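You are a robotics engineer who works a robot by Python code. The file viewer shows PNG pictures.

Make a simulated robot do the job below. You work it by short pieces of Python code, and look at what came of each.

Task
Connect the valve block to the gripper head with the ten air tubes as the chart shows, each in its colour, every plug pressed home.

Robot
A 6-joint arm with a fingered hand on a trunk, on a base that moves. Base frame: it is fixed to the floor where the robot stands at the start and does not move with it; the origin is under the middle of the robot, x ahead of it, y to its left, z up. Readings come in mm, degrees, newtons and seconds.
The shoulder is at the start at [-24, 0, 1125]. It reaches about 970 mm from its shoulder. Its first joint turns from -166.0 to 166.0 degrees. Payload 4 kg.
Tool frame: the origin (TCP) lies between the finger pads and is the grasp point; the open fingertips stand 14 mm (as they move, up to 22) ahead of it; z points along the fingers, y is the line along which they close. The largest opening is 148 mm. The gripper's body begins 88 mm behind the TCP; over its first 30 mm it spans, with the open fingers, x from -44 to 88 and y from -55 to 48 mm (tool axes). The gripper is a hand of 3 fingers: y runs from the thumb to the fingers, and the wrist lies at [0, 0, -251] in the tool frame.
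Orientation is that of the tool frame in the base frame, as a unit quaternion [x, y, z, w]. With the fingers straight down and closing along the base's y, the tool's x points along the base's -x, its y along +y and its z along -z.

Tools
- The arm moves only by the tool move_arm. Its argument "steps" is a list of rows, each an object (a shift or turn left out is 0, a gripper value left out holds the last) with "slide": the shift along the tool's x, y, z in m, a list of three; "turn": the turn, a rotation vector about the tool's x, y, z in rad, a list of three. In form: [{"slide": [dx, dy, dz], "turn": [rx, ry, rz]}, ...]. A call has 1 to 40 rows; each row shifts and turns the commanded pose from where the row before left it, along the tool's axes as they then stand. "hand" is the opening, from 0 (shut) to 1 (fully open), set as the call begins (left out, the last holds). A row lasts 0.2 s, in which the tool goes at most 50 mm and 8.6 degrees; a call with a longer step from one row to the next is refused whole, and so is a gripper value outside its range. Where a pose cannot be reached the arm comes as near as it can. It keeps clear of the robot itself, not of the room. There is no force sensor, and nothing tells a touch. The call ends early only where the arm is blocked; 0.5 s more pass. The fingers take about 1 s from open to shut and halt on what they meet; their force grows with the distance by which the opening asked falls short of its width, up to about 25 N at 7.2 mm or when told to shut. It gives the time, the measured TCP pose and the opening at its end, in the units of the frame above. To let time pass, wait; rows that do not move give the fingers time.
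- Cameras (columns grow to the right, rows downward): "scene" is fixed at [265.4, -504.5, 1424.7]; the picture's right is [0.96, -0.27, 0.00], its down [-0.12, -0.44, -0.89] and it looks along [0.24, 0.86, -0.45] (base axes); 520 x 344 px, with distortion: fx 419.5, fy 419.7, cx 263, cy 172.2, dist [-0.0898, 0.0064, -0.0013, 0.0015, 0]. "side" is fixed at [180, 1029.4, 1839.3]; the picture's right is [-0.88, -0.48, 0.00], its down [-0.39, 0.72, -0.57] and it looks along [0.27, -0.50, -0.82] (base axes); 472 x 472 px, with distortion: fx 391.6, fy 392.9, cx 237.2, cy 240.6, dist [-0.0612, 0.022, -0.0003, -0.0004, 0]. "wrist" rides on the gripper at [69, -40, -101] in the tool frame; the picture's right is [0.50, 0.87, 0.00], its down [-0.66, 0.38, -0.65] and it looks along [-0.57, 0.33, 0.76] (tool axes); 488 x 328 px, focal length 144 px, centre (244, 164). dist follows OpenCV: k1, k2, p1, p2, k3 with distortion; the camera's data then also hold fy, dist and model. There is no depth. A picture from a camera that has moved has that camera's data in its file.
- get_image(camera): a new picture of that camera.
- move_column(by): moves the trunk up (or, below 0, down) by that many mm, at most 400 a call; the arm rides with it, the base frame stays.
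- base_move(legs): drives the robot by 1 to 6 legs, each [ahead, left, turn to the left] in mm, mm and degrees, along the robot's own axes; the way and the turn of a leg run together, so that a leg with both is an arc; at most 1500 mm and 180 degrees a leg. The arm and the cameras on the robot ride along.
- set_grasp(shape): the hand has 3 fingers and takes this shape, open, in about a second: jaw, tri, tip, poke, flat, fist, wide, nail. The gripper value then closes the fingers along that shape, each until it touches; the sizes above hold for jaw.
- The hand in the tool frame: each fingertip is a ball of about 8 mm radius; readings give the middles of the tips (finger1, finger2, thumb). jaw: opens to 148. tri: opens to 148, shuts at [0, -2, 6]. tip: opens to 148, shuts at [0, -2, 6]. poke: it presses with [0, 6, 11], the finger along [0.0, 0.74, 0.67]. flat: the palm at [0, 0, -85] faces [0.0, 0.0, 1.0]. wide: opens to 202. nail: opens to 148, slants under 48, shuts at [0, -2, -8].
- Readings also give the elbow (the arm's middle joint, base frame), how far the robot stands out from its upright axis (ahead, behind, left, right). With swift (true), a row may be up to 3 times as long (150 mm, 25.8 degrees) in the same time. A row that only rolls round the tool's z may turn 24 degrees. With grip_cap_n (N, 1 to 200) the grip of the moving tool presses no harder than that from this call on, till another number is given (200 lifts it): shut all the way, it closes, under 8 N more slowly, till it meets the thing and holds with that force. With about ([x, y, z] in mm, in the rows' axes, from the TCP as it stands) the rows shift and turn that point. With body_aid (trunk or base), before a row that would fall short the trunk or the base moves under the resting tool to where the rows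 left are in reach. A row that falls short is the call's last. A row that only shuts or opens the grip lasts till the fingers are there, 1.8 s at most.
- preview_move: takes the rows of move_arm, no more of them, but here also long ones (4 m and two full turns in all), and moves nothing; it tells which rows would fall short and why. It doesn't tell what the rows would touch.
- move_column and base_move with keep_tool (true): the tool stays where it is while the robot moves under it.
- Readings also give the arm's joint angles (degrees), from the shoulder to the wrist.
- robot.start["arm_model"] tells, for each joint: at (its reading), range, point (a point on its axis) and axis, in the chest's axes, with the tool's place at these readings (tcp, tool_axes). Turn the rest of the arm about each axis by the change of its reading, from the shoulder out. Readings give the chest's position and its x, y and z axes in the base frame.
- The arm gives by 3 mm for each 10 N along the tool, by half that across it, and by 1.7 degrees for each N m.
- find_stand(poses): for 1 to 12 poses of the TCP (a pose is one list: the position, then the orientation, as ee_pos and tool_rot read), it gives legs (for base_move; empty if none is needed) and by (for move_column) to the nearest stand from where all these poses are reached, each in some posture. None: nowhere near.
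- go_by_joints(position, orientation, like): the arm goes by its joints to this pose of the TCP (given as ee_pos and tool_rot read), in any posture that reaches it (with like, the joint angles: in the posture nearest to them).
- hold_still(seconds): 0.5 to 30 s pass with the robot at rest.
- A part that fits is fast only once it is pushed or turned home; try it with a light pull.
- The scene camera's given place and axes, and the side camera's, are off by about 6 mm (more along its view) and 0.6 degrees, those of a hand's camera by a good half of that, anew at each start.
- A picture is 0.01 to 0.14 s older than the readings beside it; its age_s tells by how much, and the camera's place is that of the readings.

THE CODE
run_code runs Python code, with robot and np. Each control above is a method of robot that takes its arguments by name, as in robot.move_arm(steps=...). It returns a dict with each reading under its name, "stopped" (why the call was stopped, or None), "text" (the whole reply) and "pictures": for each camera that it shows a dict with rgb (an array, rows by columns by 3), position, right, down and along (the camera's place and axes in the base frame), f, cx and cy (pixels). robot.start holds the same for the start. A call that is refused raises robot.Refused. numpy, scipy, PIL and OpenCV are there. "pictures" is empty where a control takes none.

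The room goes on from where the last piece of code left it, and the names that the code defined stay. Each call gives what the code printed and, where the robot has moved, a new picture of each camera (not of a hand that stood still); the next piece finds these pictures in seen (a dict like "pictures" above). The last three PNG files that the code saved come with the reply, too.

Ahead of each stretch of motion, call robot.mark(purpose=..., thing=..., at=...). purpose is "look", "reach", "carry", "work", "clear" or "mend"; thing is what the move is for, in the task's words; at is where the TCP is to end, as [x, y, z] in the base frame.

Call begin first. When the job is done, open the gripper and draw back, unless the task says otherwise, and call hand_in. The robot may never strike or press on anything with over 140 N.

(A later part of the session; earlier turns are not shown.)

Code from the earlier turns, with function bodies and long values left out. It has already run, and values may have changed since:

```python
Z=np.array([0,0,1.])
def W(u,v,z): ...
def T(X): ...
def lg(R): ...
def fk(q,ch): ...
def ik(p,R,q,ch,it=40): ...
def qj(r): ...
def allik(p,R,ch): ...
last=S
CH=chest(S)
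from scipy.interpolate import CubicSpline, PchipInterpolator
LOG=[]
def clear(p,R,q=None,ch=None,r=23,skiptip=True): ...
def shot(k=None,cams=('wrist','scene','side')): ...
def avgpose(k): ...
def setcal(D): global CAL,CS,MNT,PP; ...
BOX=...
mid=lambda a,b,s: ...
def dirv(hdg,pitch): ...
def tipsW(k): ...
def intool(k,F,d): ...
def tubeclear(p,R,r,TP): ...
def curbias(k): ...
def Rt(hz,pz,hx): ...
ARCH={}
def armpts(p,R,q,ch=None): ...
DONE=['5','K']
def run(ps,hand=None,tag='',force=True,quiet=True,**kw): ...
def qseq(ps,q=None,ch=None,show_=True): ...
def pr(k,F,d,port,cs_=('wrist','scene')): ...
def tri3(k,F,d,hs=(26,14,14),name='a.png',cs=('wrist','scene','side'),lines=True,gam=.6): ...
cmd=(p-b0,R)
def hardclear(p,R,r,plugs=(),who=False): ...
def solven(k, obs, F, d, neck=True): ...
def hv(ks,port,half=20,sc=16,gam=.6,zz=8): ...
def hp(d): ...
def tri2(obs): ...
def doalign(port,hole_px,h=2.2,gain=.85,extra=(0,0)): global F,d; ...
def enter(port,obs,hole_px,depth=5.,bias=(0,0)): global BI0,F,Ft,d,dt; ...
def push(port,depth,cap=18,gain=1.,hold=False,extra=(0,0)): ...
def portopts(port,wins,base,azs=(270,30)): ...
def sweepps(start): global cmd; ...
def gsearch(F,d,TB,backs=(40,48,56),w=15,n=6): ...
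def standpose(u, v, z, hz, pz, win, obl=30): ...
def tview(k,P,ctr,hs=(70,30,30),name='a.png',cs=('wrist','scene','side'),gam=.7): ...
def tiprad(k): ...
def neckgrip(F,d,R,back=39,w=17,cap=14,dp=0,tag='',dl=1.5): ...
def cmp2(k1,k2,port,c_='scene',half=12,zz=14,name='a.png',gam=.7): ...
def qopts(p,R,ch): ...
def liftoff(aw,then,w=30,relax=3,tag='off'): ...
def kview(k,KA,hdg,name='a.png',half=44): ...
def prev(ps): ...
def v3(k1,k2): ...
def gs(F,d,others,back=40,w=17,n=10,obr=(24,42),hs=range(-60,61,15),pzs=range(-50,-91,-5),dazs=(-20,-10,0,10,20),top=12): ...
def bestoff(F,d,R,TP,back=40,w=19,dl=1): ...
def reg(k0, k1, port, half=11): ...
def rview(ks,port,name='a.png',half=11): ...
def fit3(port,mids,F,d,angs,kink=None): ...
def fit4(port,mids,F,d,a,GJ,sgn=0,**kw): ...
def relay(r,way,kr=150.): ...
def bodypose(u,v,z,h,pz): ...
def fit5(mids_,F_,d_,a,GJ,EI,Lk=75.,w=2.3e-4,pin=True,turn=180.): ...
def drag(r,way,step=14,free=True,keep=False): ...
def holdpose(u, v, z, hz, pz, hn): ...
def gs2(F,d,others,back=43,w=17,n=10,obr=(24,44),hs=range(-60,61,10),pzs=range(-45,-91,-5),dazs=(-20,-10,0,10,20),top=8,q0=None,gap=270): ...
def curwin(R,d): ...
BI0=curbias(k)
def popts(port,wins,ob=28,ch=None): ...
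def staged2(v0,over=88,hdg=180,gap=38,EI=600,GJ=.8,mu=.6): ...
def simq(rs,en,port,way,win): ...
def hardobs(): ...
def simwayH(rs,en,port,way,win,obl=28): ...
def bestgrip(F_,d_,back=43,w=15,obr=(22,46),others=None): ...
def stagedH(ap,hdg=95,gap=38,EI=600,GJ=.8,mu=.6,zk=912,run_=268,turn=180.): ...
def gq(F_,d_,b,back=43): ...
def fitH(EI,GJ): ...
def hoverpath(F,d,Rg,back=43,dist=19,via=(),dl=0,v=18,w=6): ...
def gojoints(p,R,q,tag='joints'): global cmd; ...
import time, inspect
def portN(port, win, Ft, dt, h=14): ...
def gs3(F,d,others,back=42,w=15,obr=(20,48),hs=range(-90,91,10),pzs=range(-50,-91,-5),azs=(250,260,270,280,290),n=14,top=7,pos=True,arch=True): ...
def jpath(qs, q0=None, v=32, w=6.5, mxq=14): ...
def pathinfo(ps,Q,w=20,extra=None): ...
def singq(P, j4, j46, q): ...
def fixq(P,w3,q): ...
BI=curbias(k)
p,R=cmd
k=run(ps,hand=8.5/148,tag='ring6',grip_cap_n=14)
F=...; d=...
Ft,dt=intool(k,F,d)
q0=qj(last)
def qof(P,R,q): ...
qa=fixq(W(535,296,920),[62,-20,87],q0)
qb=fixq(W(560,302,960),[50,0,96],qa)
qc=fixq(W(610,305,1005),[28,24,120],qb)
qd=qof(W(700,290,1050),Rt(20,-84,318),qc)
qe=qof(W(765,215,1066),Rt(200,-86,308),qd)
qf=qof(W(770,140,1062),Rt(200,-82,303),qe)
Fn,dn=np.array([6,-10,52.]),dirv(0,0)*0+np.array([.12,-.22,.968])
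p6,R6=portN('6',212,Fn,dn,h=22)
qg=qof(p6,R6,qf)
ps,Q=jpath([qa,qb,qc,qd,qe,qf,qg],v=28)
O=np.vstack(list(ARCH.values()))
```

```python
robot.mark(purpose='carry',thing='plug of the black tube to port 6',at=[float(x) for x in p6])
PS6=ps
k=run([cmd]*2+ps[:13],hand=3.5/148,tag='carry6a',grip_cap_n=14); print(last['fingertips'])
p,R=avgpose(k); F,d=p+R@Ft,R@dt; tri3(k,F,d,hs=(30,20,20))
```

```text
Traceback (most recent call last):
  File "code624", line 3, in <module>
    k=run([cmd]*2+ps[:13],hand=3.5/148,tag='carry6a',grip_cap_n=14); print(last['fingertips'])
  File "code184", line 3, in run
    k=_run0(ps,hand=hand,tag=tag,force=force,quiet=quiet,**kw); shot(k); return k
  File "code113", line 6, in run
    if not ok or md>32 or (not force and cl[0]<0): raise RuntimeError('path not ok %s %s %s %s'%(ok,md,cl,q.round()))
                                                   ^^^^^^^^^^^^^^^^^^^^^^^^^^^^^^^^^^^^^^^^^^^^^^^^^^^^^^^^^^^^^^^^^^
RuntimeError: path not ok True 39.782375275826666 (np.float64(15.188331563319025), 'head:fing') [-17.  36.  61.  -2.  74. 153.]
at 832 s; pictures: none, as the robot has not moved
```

```python
print(Q[:8].round())
def jpath(qs,q0=None,v=32,w=6.5,mxq=14):
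    # rows that follow a smooth path through joint way points; returned as commanded poses; no row falls where the wrist is straight
    q0=qj(last) if q0 is None else q0; Q=np.array([q0]+list(qs),float); t=np.r_[0,np.cumsum(np.abs(np.diff(Q,axis=0)).max(1)+1e-3)]
    tt=np.linspace(0,t[-1],400); QQ=PchipInterpolator(t,Q)(tt) if len(Q)>2 else Q[0]+np.outer(tt/t[-1],Q[1]-Q[0])
    P=[fk(q,CH)[:2] for q in QQ]; b=fk(q0,CH)[0]-cmd[0]; Rb=cmd[1]@P[0][1].T
    ds=[max(np.linalg.norm(P[i+1][0]-P[i][0])/v,np.degrees(np.linalg.norm(lg(P[i+1][1]@P[i][1].T)))/w,np.abs(QQ[i+1]-QQ[i]).max()/mxq) for i in range(len(P)-1)]
    s=np.r_[0,np.cumsum(ds)]; best=None
    for n in int(np.ceil(s[-1]))+np.arange(3):
        for e in (.1,.2,.3,.4):
            u=np.linspace(0,1,n+1)[1:]; u=(1-e)*u+e*(3*u**2-2*u**3); idx=np.searchsorted(s,u*s[-1]).clip(0,len(P)-1); sc=min(np.abs(QQ[idx,4]).min(),4)-.3*n-abs(e-.25)
            if best is None or sc>best[0]: best=(sc,idx)
    idx=best[1]; return [(P[i][0]-b,Rb@P[i][1]) for i in idx],QQ[idx]
ps,Q=jpath([qa,qb,qc,qd,qe,qf,qg],v=28); ps[-1]=(p6-BI,R6); print(Q[:8].round()); qseq(ps); prev(ps); PS6=ps
k=run([cmd]*2+ps[:13],hand=3.5/148,tag='carry6a',grip_cap_n=14); print(last['fingertips'])
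p,R=avgpose(k); F,d=p+R@Ft,R@dt; tri3(k,F,d,hs=(30,20,20))
```

```text
[[-39.  23. 138.  62. -32.  88.]
 [-36.  20. 137.  62. -25.  87.]
 [-33.  18. 136.  62. -18.  87.]
 [-29.  15. 134.  58. -10.  90.]
 [-25.  13. 132.  51.  -1.  95.]
 [-21.  13. 127.  42.   9. 104.]
 [-19.  14. 121.  34.  17. 113.]
 [-18.  15. 113.  26.  26. 122.]]
[[-38.  23. 138.  62. -31.  88.]
 [-35.  20. 137.  62. -23.  87.]
 [-32.  17. 135.  61. -15.  88.]
 [-27.  14. 133.  55.  -6.  92.]
 [-23.  13. 130.  47.   4.  99.]
 [-20.  14. 124.  38.  14. 109.]
 [-18.  14. 117.  30.  22. 118.]
 [-18.  16. 108.  19.  32. 129.]]
j3 [139, 138, 136, 134, 131, 125, 118, 109, 99, 89, 78, 67, 58, 51, 46, 44, 42, 42, 43, 46, 50]
j4 [63, 64, 63, 61, 40, 36, 29, 19, 8, 0, -3, -3, -2, -2, -2, -2, -3, -3, -4, -5, -5]
j5 [-31, -23, -15, -6, 4, 14, 23, 33, 43, 51, 61, 70, 77, 82, 87, 90, 91, 92, 92, 92, 91]
j6 [87, 86, 86, 86, 106, 111, 119, 130, 141, 149, 153, 153, 153, 154, 153, 153, 152, 150, 143, 137, 133]
preview: every row is in reach | fingertips at the last pose, as now bent (base frame): [[606.0, 441.0, 1034.0], [589.0, 445.0, 1036.0], [599.0, 456.0, 1031.0]]
t=833.5 stop: None TCP(uvz) [557.62 304.23 957.6 ] err(uvz) [-181.96   41.51 -113.11] rot [ 10.71 -26.47  14.34] w 8.6 [[10.0, 4.3, 4.0], [-8.3, 3.0, 4.3], [0.9, -10.3, 4.8]] q [-25.  13. 132.  63.  -1.  83.]
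time: 833.5
ee_pos: [337.4, 538.2, 957.6]
tool_rot: [0.969, -0.026, 0.124, -0.213]
grip_width: 8.6
shape: jaw
fingertips: [[10.0, 4.3, 4.0], [-8.3, 3.0, 4.3], [0.9, -10.3, 4.8]]
joint angles: [-25.2, 13.1, 0.0, 131.9, 63.1, -1.0, 83.2]
elbow: [174.2, 268.1, 1465.0]
out of reach, approached as far as the arm can: row 7 (row 7: the arm can't take that pose from this posture; short by 8.0 mm and 3.0 degrees)
joints allow a turn about the tool's z of: [190.0, -320.0]
trunk travel left (down, up): [-275.0, 42.0]
robot x, y, heading: [84.0, 160.1, 29.5]
stands out: [458.0, 278.0, 364.0, 260.0]
chest position: [35.8, 129.8, 1129.9]
chest axes: [[0.865, 0.4841, -0.1323], [-0.4884, 0.8726, -0.0002], [0.1153, 0.0648, 0.9912]]
Traceback (most recent call last):
  File "code625", line 15, in <module>
    k=run([cmd]*2+ps[:13],hand=3.5/148,tag='carry6a',grip_cap_n=14); print(last['fingertips'])
  File "code184", line 3, in run
    k=_run0(ps,hand=hand,tag=tag,force=force,quiet=quiet,**kw); shot(k); return k
  File "code113", line 12, in run
    report(r); print(r['text']); cmd=(pose(r)[0]-BI,pose(r)[1]); raise RuntimeError('stopped')
                                                                 ^^^^^^^^^^^^^^^^^^^^^^^^^^^^^
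RuntimeError: stopped
at 833 s; pictures: scene, wrist, side
```

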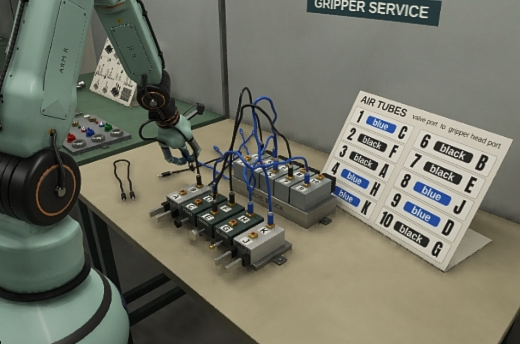

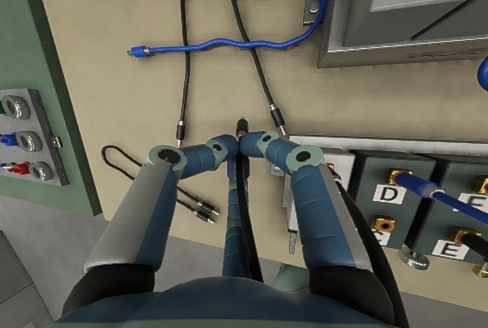

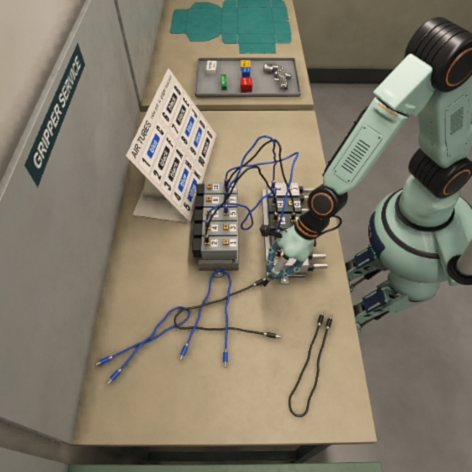

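```python
k=len(LOG)-1; shot(k); q0=qj(last); pm,Rm=avgpose(k); cmd=(pm-BI,Rm)
qb2=fixq(W(578,305,978),[58,12,89],q0); qc=fixq(W(625,305,1012),[28,32,121],qb2)
ps,Q=jpath([qb2,qc,qd,qe,qf,qg],v=28); ps[-1]=(p6-BI,R6); print(Q[:6].round()); qseq(ps); prev(ps); PS6=ps; pathinfo(ps,Q,8)
k=run(ps[:10],tag='carry6b'); print(last['fingertips'])
p,R=avgpose(k); F,d=p+R@Ft,R@dt; tri3(k,F,d,hs=(30,20,20))
```

```text
[[-21.  13. 129.  61.   6.  86.]
 [-19.  13. 126.  57.  14.  91.]
 [-17.  14. 120.  46.  21. 102.]
 [-16.  16. 113.  34.  28. 115.]
 [-16.  19. 104.  21.  37. 129.]
 [-18.  22.  95.   9.  45. 140.]]
j3 [130, 127, 121, 114, 105, 97, 88, 77, 66, 57, 51, 46, 44, 43, 43, 44, 47, 50]
j4 [59, 56, 46, 34, 20, 9, 0, -3, -3, -2, -2, -2, -2, -3, -3, -4, -5, -5]
j5 [6, 14, 21, 28, 37, 45, 53, 62, 71, 77, 83, 87, 89, 91, 91, 91, 91, 91]
j6 [88, 91, 102, 115, 129, 140, 149, 153, 153, 154, 154, 154, 153, 152, 149, 142, 137, 133]
preview: every row is in reach | fingertips at the last pose, as now bent (base frame): [[608.0, 440.0, 1034.0], [591.0, 445.0, 1036.0], [601.0, 456.0, 1031.0]]
rows 18 hard [51, 69, 82, 80, 86, 90, 93, 95, 91, 81, 74, 69, 70, 67, 69, 68, 60, 53]
tubes [88, 75, 66, 60, 68, 57, 48, 57, 63, 56, 46, 34, 32, 36, 42, 41, 35, 29]
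tcp [[568, 302, 967], [598, 313, 998], [636, 303, 1019], [681, 291, 1039], [732, 282, 1064], [761, 232, 1066], [769, 175, 1063], [770, 121, 1061], [752, 100, 1047]]
t=835.9 stop: None TCP(uvz) [ 751.78  256.05 1065.7 ] err(uvz) [ 8.95 -2.61 -4.65] rot [ 0.04  0.16 -0.32] w 8.1 [[10.0, 4.3, 4.0], [-8.3, 3.0, 4.3], [0.9, -10.3, 4.8]] q [-15.  40.  55.  -2.  78. 153.]
[[10.0, 4.3, 4.0], [-8.3, 3.0, 4.3], [0.9, -10.3, 4.8]]
wrist {'tip': (236.5, 101.9), 'front': (237.1, 110.7), 'rear': (238.2, 128.2), 'end': (238.6, 133.8)}
scene {'tip': (257.2, 125.9), 'front': (255.9, 121.9), 'rear': (253.6, 114.8), 'end': (252.9, 112.7)}
side {'tip': (190.3, 246.9), 'front': (191.5, 244.2), 'rear': (193.8, 239.3), 'end': (194.4, 237.8)}
at 836 s; pictures: scene, wrist, side, a.png
```

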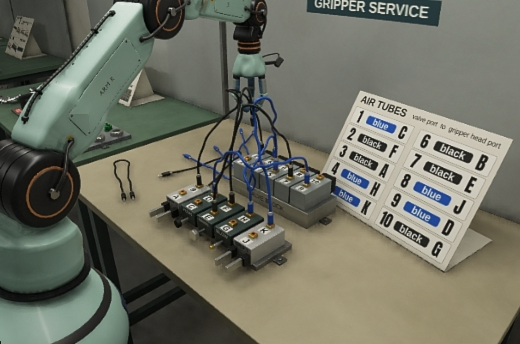

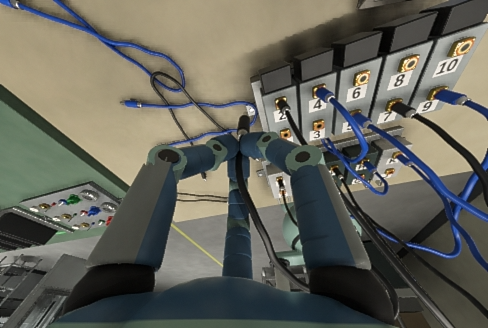

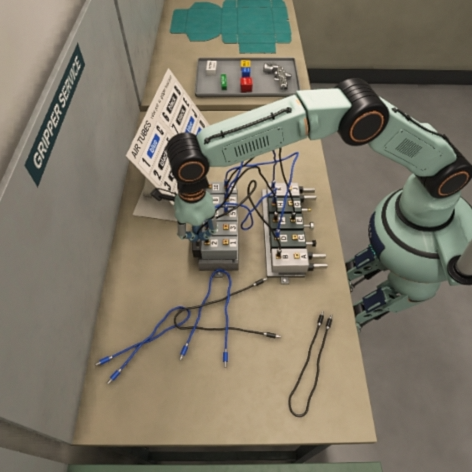

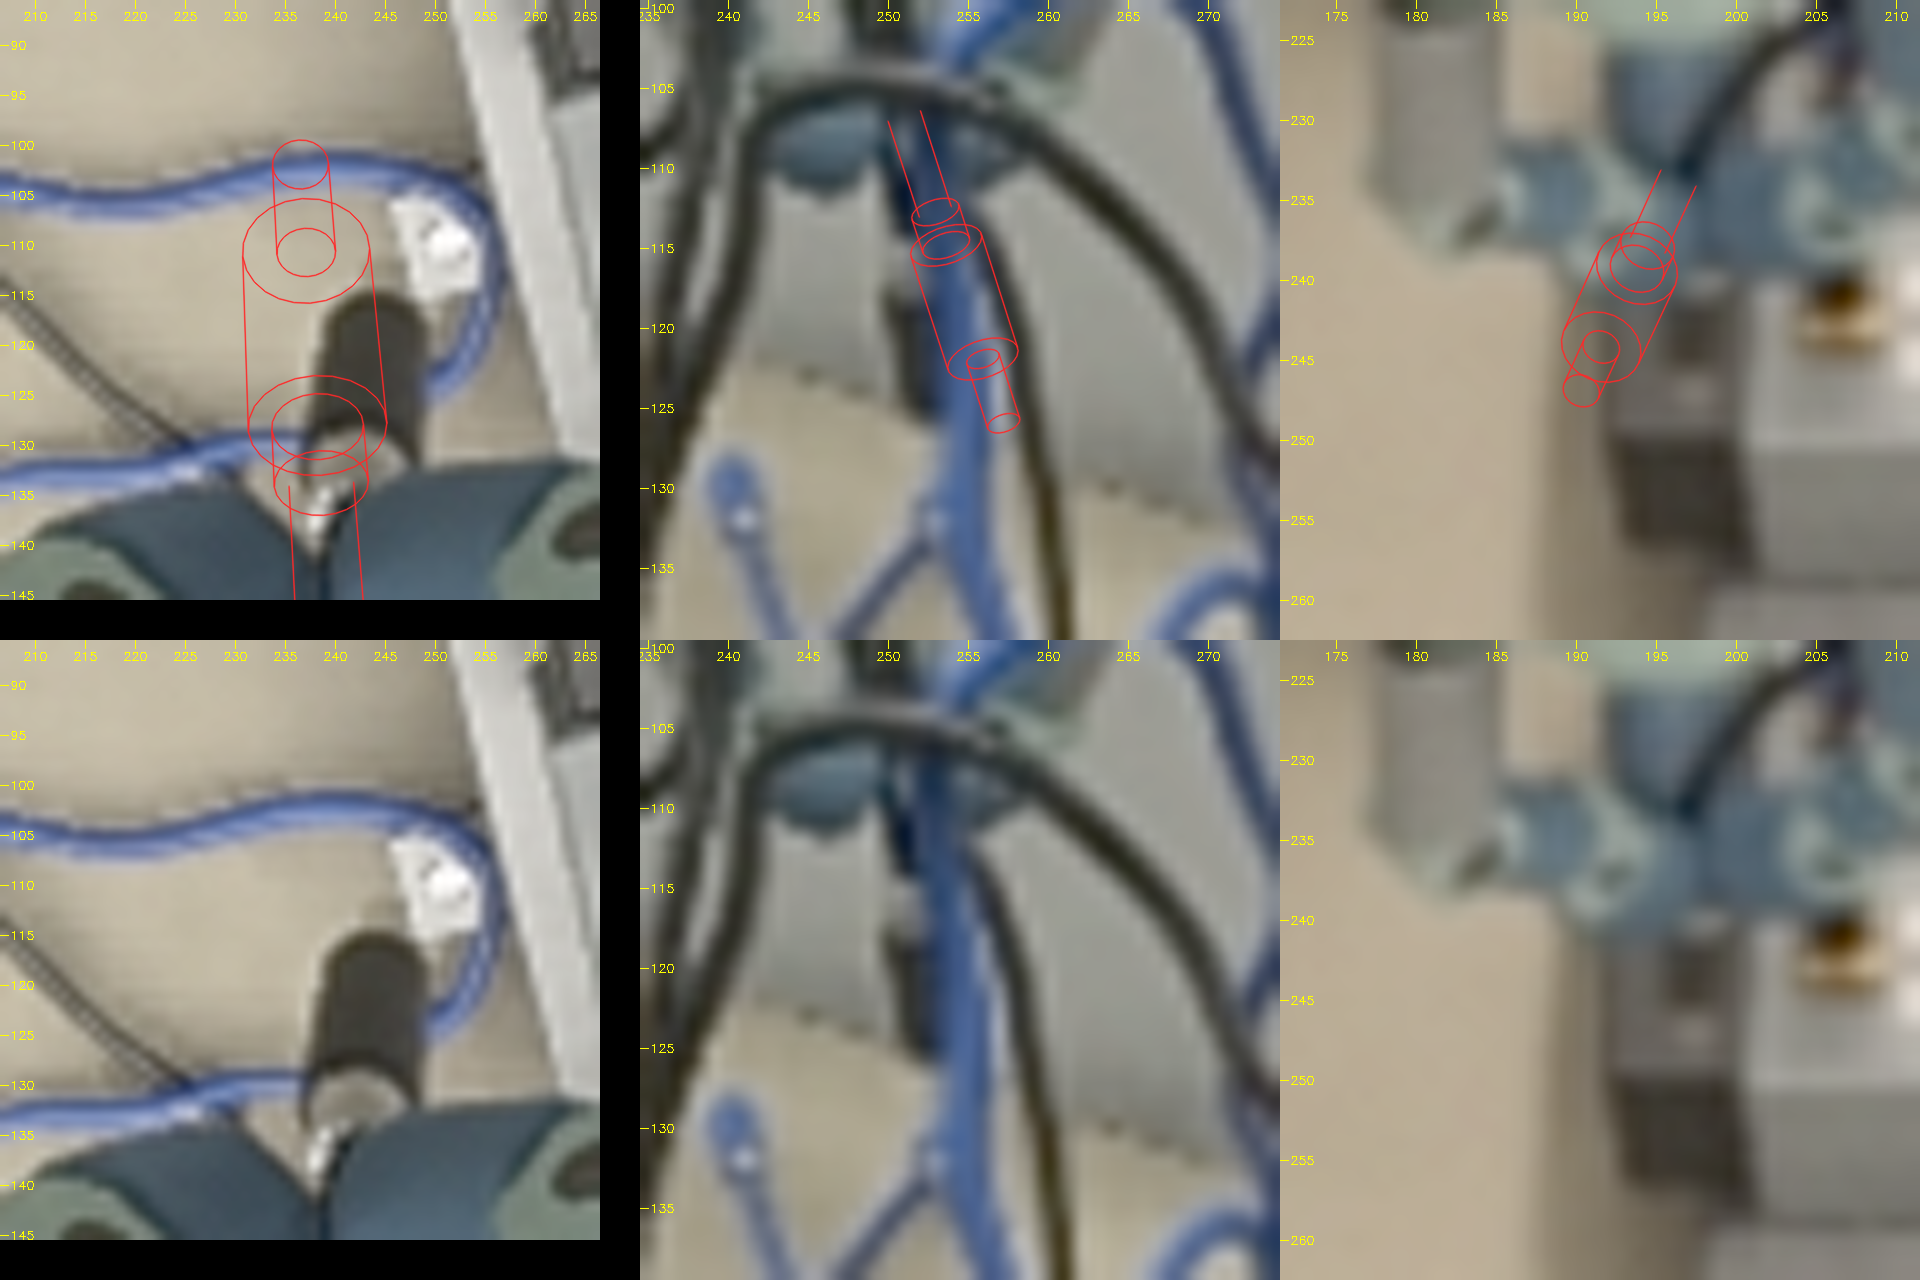

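```python
BI=curbias(k)
F,d=solven(k,[('wrist','front',(243.9,120.2)),('wrist','rear',(242.3,132.8)),('scene','front',(252.6,125.3),.5),('scene','rear',(251.5,117.8),.5),('side','tip',(197.3,245.0),.7)],F,d); Ft,dt=intool(k,F,d)
p6,R6=portN('6',215,Ft,dt,h=14); qg=qof(p6,R6,qf); print(qg.round())
qe=qof(W(762,205,1066),Rt(200,-88,308),qj(last)); qf=qof(W(765,135,1056),mid(Rt(200,-88,305),R6,.7),qe)
ps,Q=jpath([qe,qf,qg],v=22); ps[-1]=(p6-BI,R6); pathinfo(ps,Q,8)
print('plug',[int(np.linalg.norm((p_+BI+np.array([R_@(Ft+t*dt) for t in (14,0,-12,-25)]))[:,None]-O[None],axis=2).min()-9.5) for p_,R_ in ps],[T(p_+BI+R_@(Ft+14*dt)).round().astype(int).tolist() for p_,R_ in ps])
k=run(ps,tag='carry6c'); print(last['fingertips'])
p,R=avgpose(k); F,d=p+R@Ft,R@dt; tri3(k,F,d,hs=(22,16,16)); pr(k,F,d,'6')
```

```text
res [ 0.8 -0.1 -0.3  0.3  0.9  0.2  0.5 -1.1  0.3  2.6  0.4 -0.   0.1] back 53.2
in tool F [ 7.28  0.36 57.16] d [0.14 0.02 0.99] a' 82 az 9
[  2.  39.  62.   6.  77. 125.]
rows 9 hard [74, 71, 67, 65, 62, 60, 59, 54, 51]
tubes [45, 39, 30, 24, 24, 32, 30, 28, 22]
tcp [[756, 238, 1066], [763, 200, 1065], [764, 158, 1057], [760, 119, 1051], [738, 95, 1035]]
plug [29, 20, 19, 27, 18, 21, 28, 33, 40] [[761, 230, 995], [764, 212, 996], [765, 192, 994], [765, 172, 990], [765, 153, 986], [766, 135, 984], [761, 118, 979], [750, 106, 971], [738, 96, 963]]
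t=838.5 stop: None TCP(uvz) [ 740.1    99.54 1032.2 ] err(uvz) [10.41  1.27 -7.48] rot [-0.07  0.02 -0.22] w 8.1 [[10.0, 4.3, 4.0], [-8.3, 3.0, 4.3], [0.9, -10.3, 4.8]] q [  2.  39.  62.   6.  77. 125.]
[[10.0, 4.3, 4.0], [-8.3, 3.0, 4.3], [0.9, -10.3, 4.8]]
wrist {'tip': (245.3, 113.9), 'front': (244.3, 120.2), 'rear': (242.2, 132.9), 'end': (241.5, 137.2)}
scene {'tip': (288.2, 157.8), 'front': (288.4, 153.0), 'rear': (288.6, 144.4), 'end': (288.6, 141.9)}
side {'tip': (206.8, 210.0), 'front': (206.5, 207.0), 'rear': (206.0, 201.5), 'end': (205.8, 199.8)}
wrist {'tip': (245.3, 113.9), 'front': (244.3, 120.2), 'rear': (242.2, 132.9), 'end': (241.5, 137.2)} hole [248.7 109.7]
scene {'tip': (288.2, 157.8), 'front': (288.4, 153.0), 'rear': (288.6, 144.4), 'end': (288.6, 141.9)} hole [288.7 162.6]
at 839 s; pictures: scene, wrist, side, a.png
```

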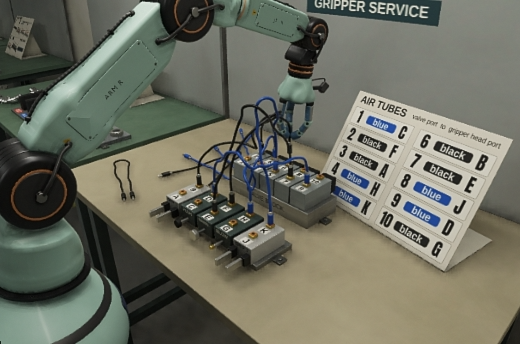

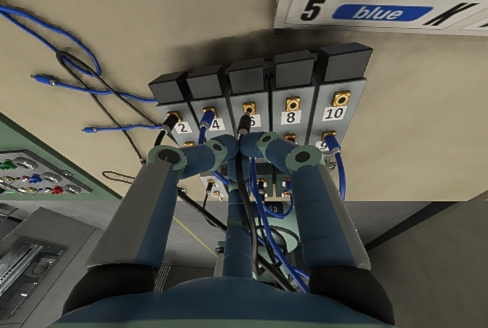

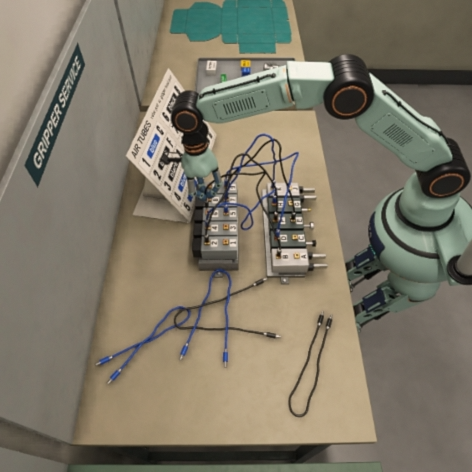

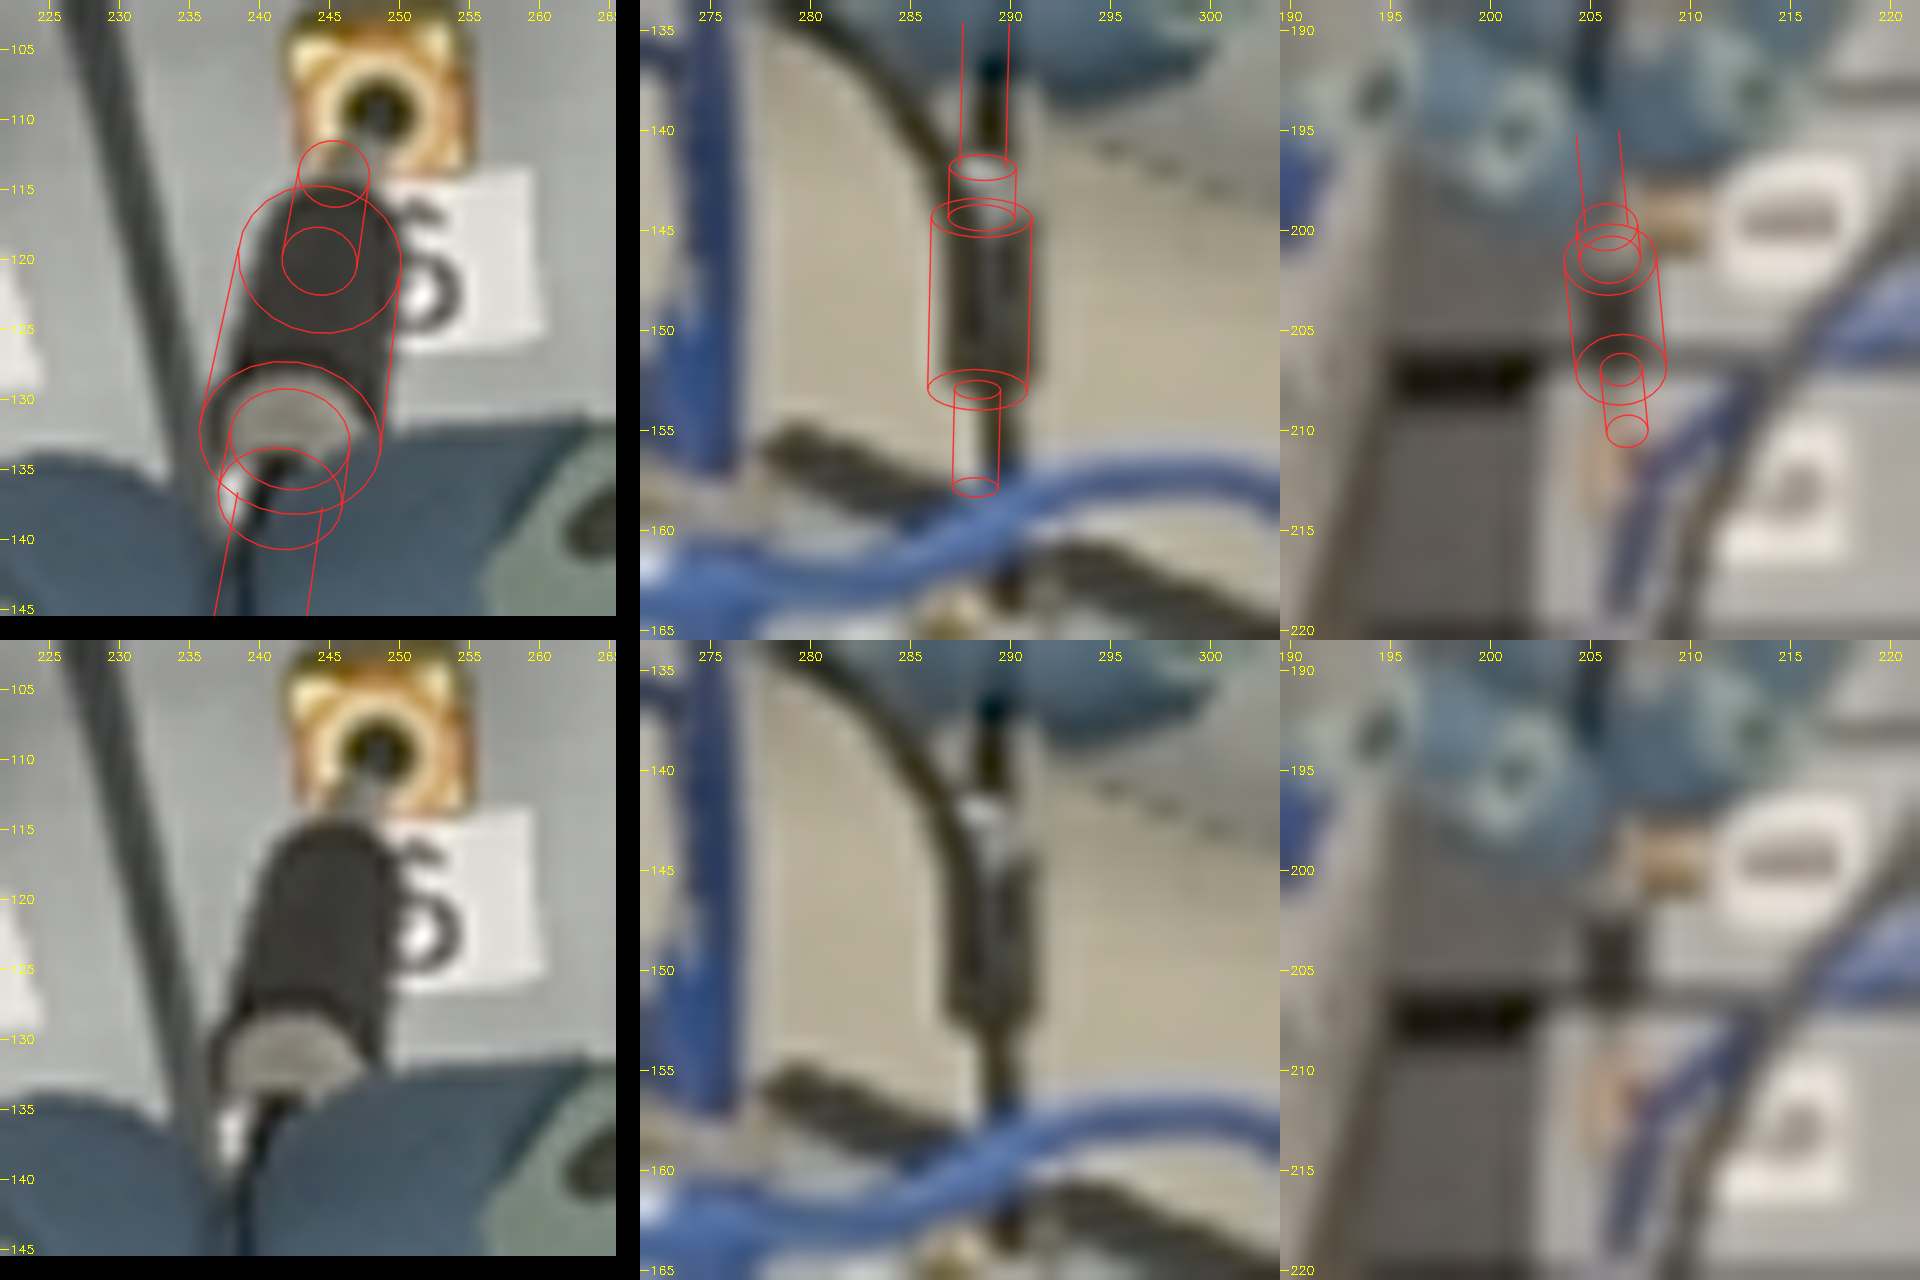

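```python
F,d=solven(k,[('wrist','tip',(246.3,113.6)),('wrist','front',(244.9,119.8)),('wrist','rear',(242.4,132.9)),('scene','front',(289.2,152.4),.4),('scene','rear',(289.1,144.2),.4),('side','front',(206.3,206.0),.6),('side','rear',(205.9,201.2),.6)],F,d); Ft,dt=intool(k,F,d); print(T(F+14*d)-T(PP['6']),T(d))
k=doalign('6',(248.6,109.5),h=2.5)
```

```text
res [-0.  -0.2  0.3  0.1  0.2 -0.  -0.7  0.3 -0.3 -0.8 -0.2  0.6 -0.4 -0.3  0.1 -0.1  0. ] back 51.9
in tool F [ 8.58  0.57 55.72] d [0.15 0.03 0.99] a' 81 az 13
[ 2.38  1.67 13.65] [ 0.01 -0.02 -1.  ]
hole [0.3 0.1 0. ]
t=839.5 stop: None TCP(uvz) [ 738.09   94.94 1022.8 ] err(uvz) [10.23 -0.28 -5.77] rot [ 0.14  0.25 -0.02] w 8.1 [[10.0, 4.3, 4.0], [-8.3, 3.0, 4.3], [0.9, -10.3, 4.8]] q [  3.  40.  63.   7.  76. 124.]
tip [-0.6  0.1  3.5] [-0.  0. -1.]
wrist {'tip': (246.3, 113.5), 'front': (245.1, 119.8), 'rear': (242.5, 132.9), 'end': (241.7, 137.2)} hole [246.6 111.5]
scene {'tip': (288.5, 161.5), 'front': (288.7, 156.6), 'rear': (288.9, 148.1), 'end': (289.0, 145.6)} hole [288.7 162.6]
at 840 s; pictures: scene, wrist, side, a.png
```

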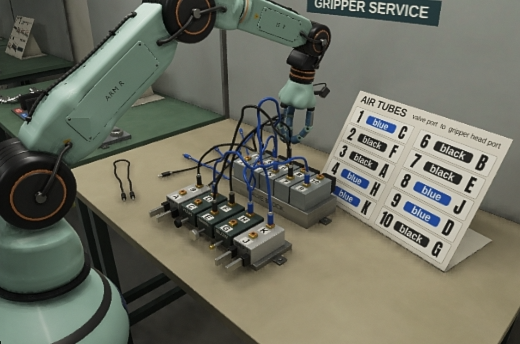

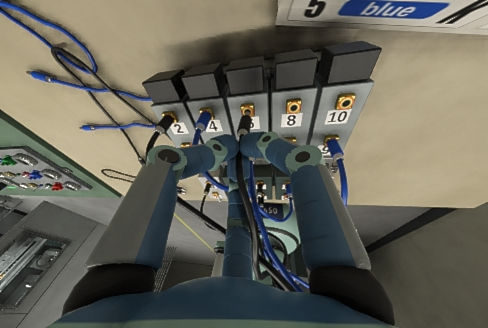

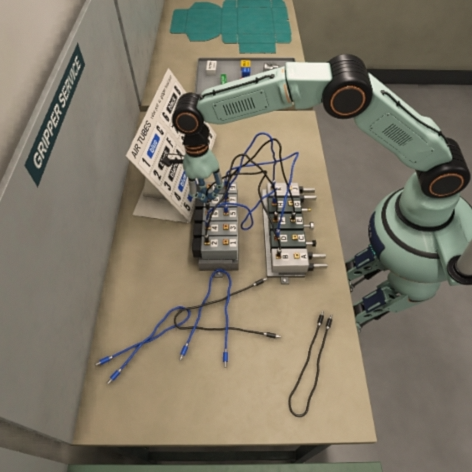

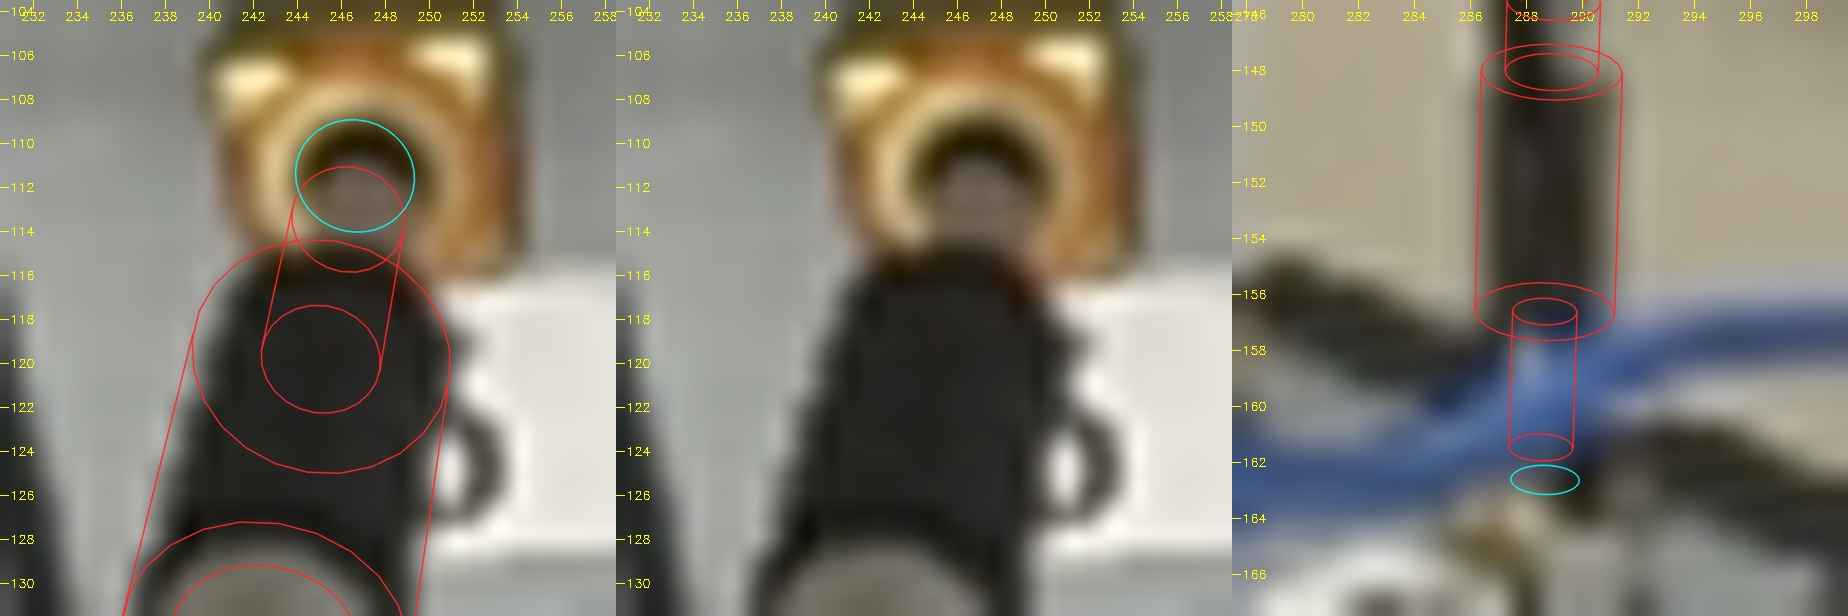

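```python
k=enter('6',[('wrist','tip',(246.8,113.3)),('wrist','front',(245.3,119.8)),('wrist','rear',(242.6,132.9)),('scene','front',(288.8,156.6),.4),('scene','rear',(289.0,148.1),.4)],(247.1,111.5),depth=5.5)
```

```text
res [-0.2  0.1  0.2 -0.1  0.1 -0.  -0.   0.  -0.1 -0.2  0.2 -0.2  0. ] back 51.9
in tool F [ 8.9   0.79 55.58] d [0.16 0.04 0.99] a' 80 az 14
hole [-0.  -0.6  0. ] shift [ 0.4 -0.   0. ] h 3.6 [ 0.   -0.01 -1.  ]
t=841.0 stop: None TCP(uvz) [ 738.81   94.19 1016.3 ] err(uvz) [10.58 -0.99 -3.17] rot [ 0.27  0.03 -0.04] w 8.1 [[10.0, 4.3, 4.0], [-8.3, 3.0, 4.3], [0.9, -10.3, 4.8]] q [  3.  40.  63.   8.  76. 123.]
give [ 0.5 -0.4  1.8]
at 841 s; pictures: scene, wrist, side, a.png
```

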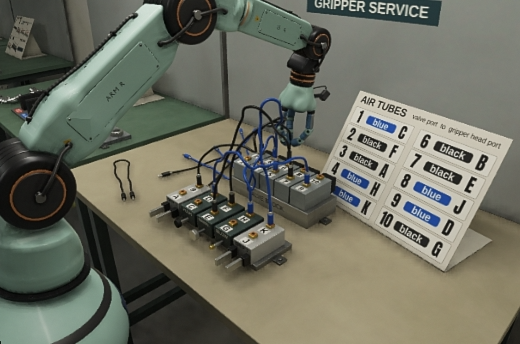

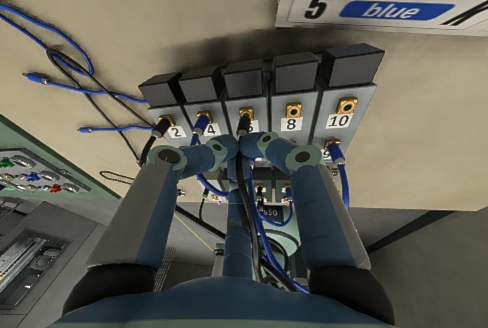

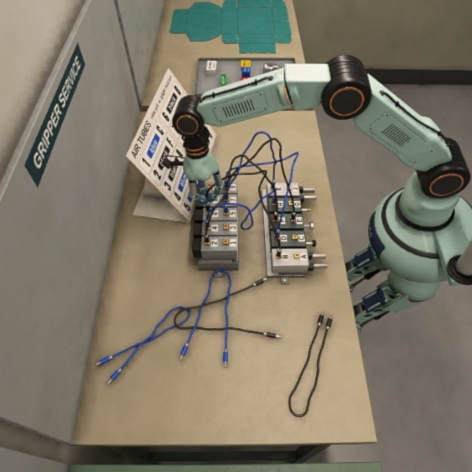

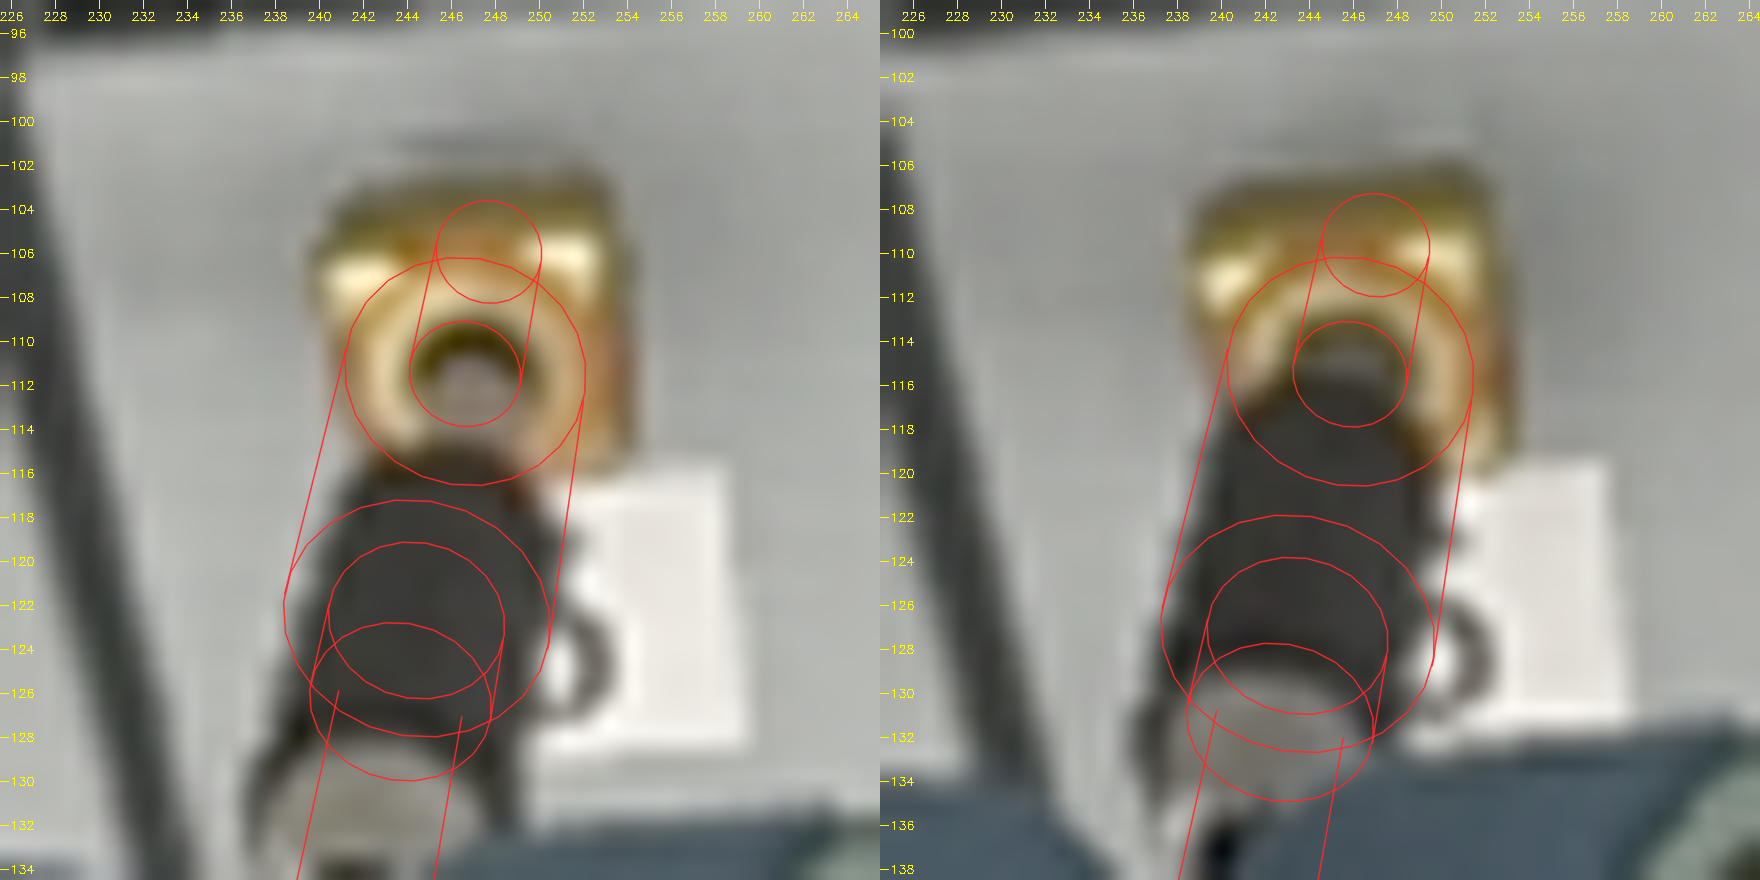

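```python
print((T(tipsW(k).mean(0))-T(PP['6'])).round(1)); k=push('6',9,gain=.6,cap=14)
```

```text
[ 0.5 -0.7 62.2]
t=842.1 stop: None TCP(uvz) [ 736.3    96.05 1010.  ] err(uvz) [ 8.38  0.44 -0.47] rot [ 0.27  0.03 -0.04] w 8.4 [[10.0, 4.3, 4.0], [-8.3, 3.0, 4.3], [0.9, -10.3, 4.8]] q [  3.  40.  64.   8.  74. 123.]
give [-0.8 -0.3  4.6] [[10.0, 4.3, 4.0], [-8.3, 3.0, 4.3], [0.9, -10.3, 4.8]] tips [-1.1 -0.2 55.9]
at 842 s; pictures: scene, wrist, side, a.png
```

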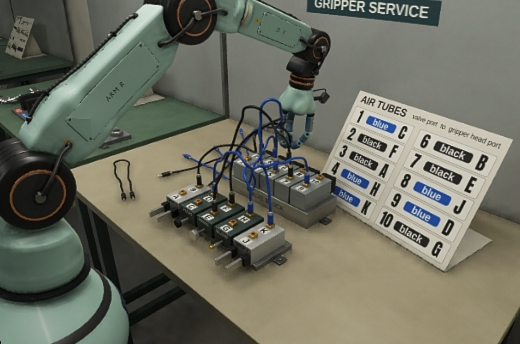

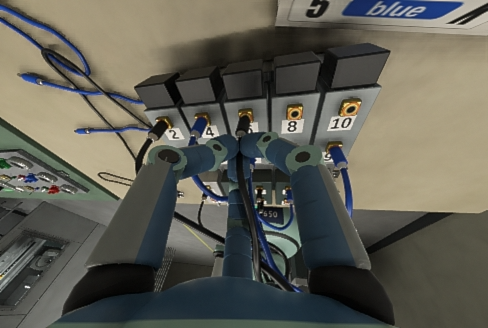

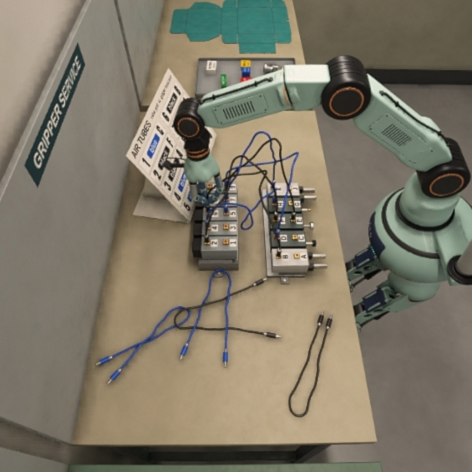

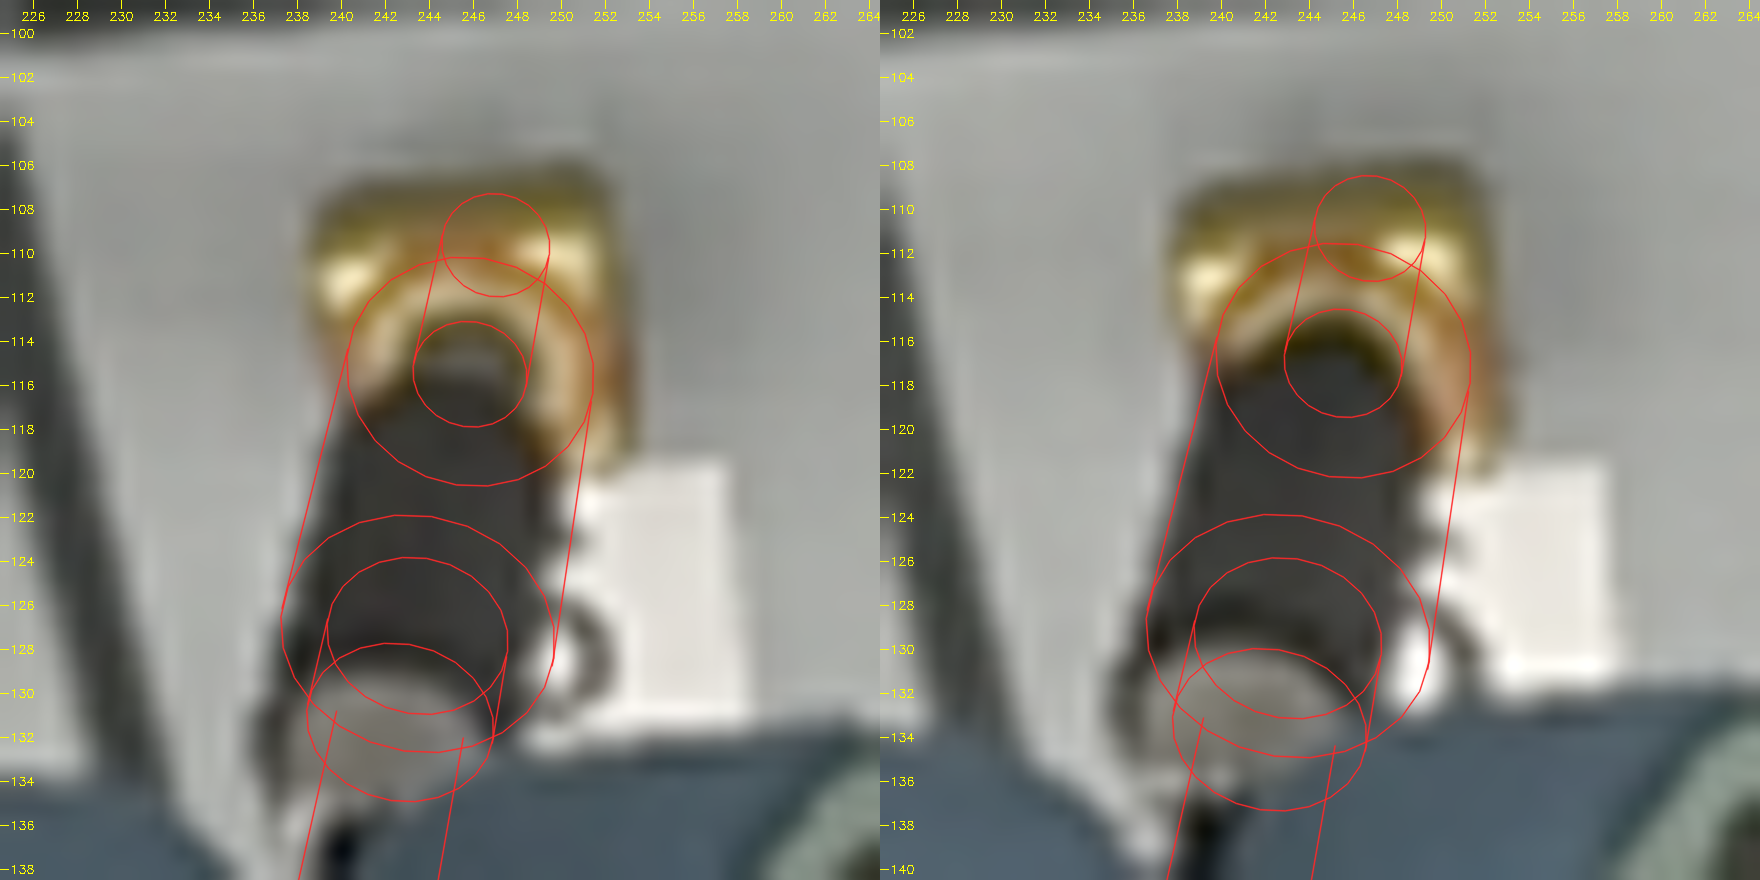

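```python
p,R=cmd; k0=k
k=run([(p+Z*3,R),(p+Z*3,R),(p+Z*2,R),(p,R),(p-Z*2+W(.3,0,0),R),(p-Z*3.5+W(.5,0,0),R)],hand=10.3/148,tag='slide6'); print('give',T(curbias(k)-BI0).round(1),last['fingertips'],'tips',(T(tipsW(k).mean(0))-T(PP['6'])).round(1)); hv([k0,k],'6',sc=22)
```

```text
t=843.8 stop: None TCP(uvz) [ 738.34   93.76 1002.9 ] err(uvz) [ 9.92 -1.85 -4.07] rot [0.09 0.15 0.09] w 11.5 [[11.6, 6.8, 5.6], [-11.4, 7.4, 5.7], [-0.4, -12.9, 6.4]] q [  3.  41.  64.   8.  74. 123.]
give [-0.6 -1.7  0.7] [[11.6, 6.8, 5.6], [-11.4, 7.4, 5.7], [-0.4, -12.9, 6.4]] tips [-2.1 -2.  47.2]
at 844 s; pictures: scene, wrist, side, a.png
```

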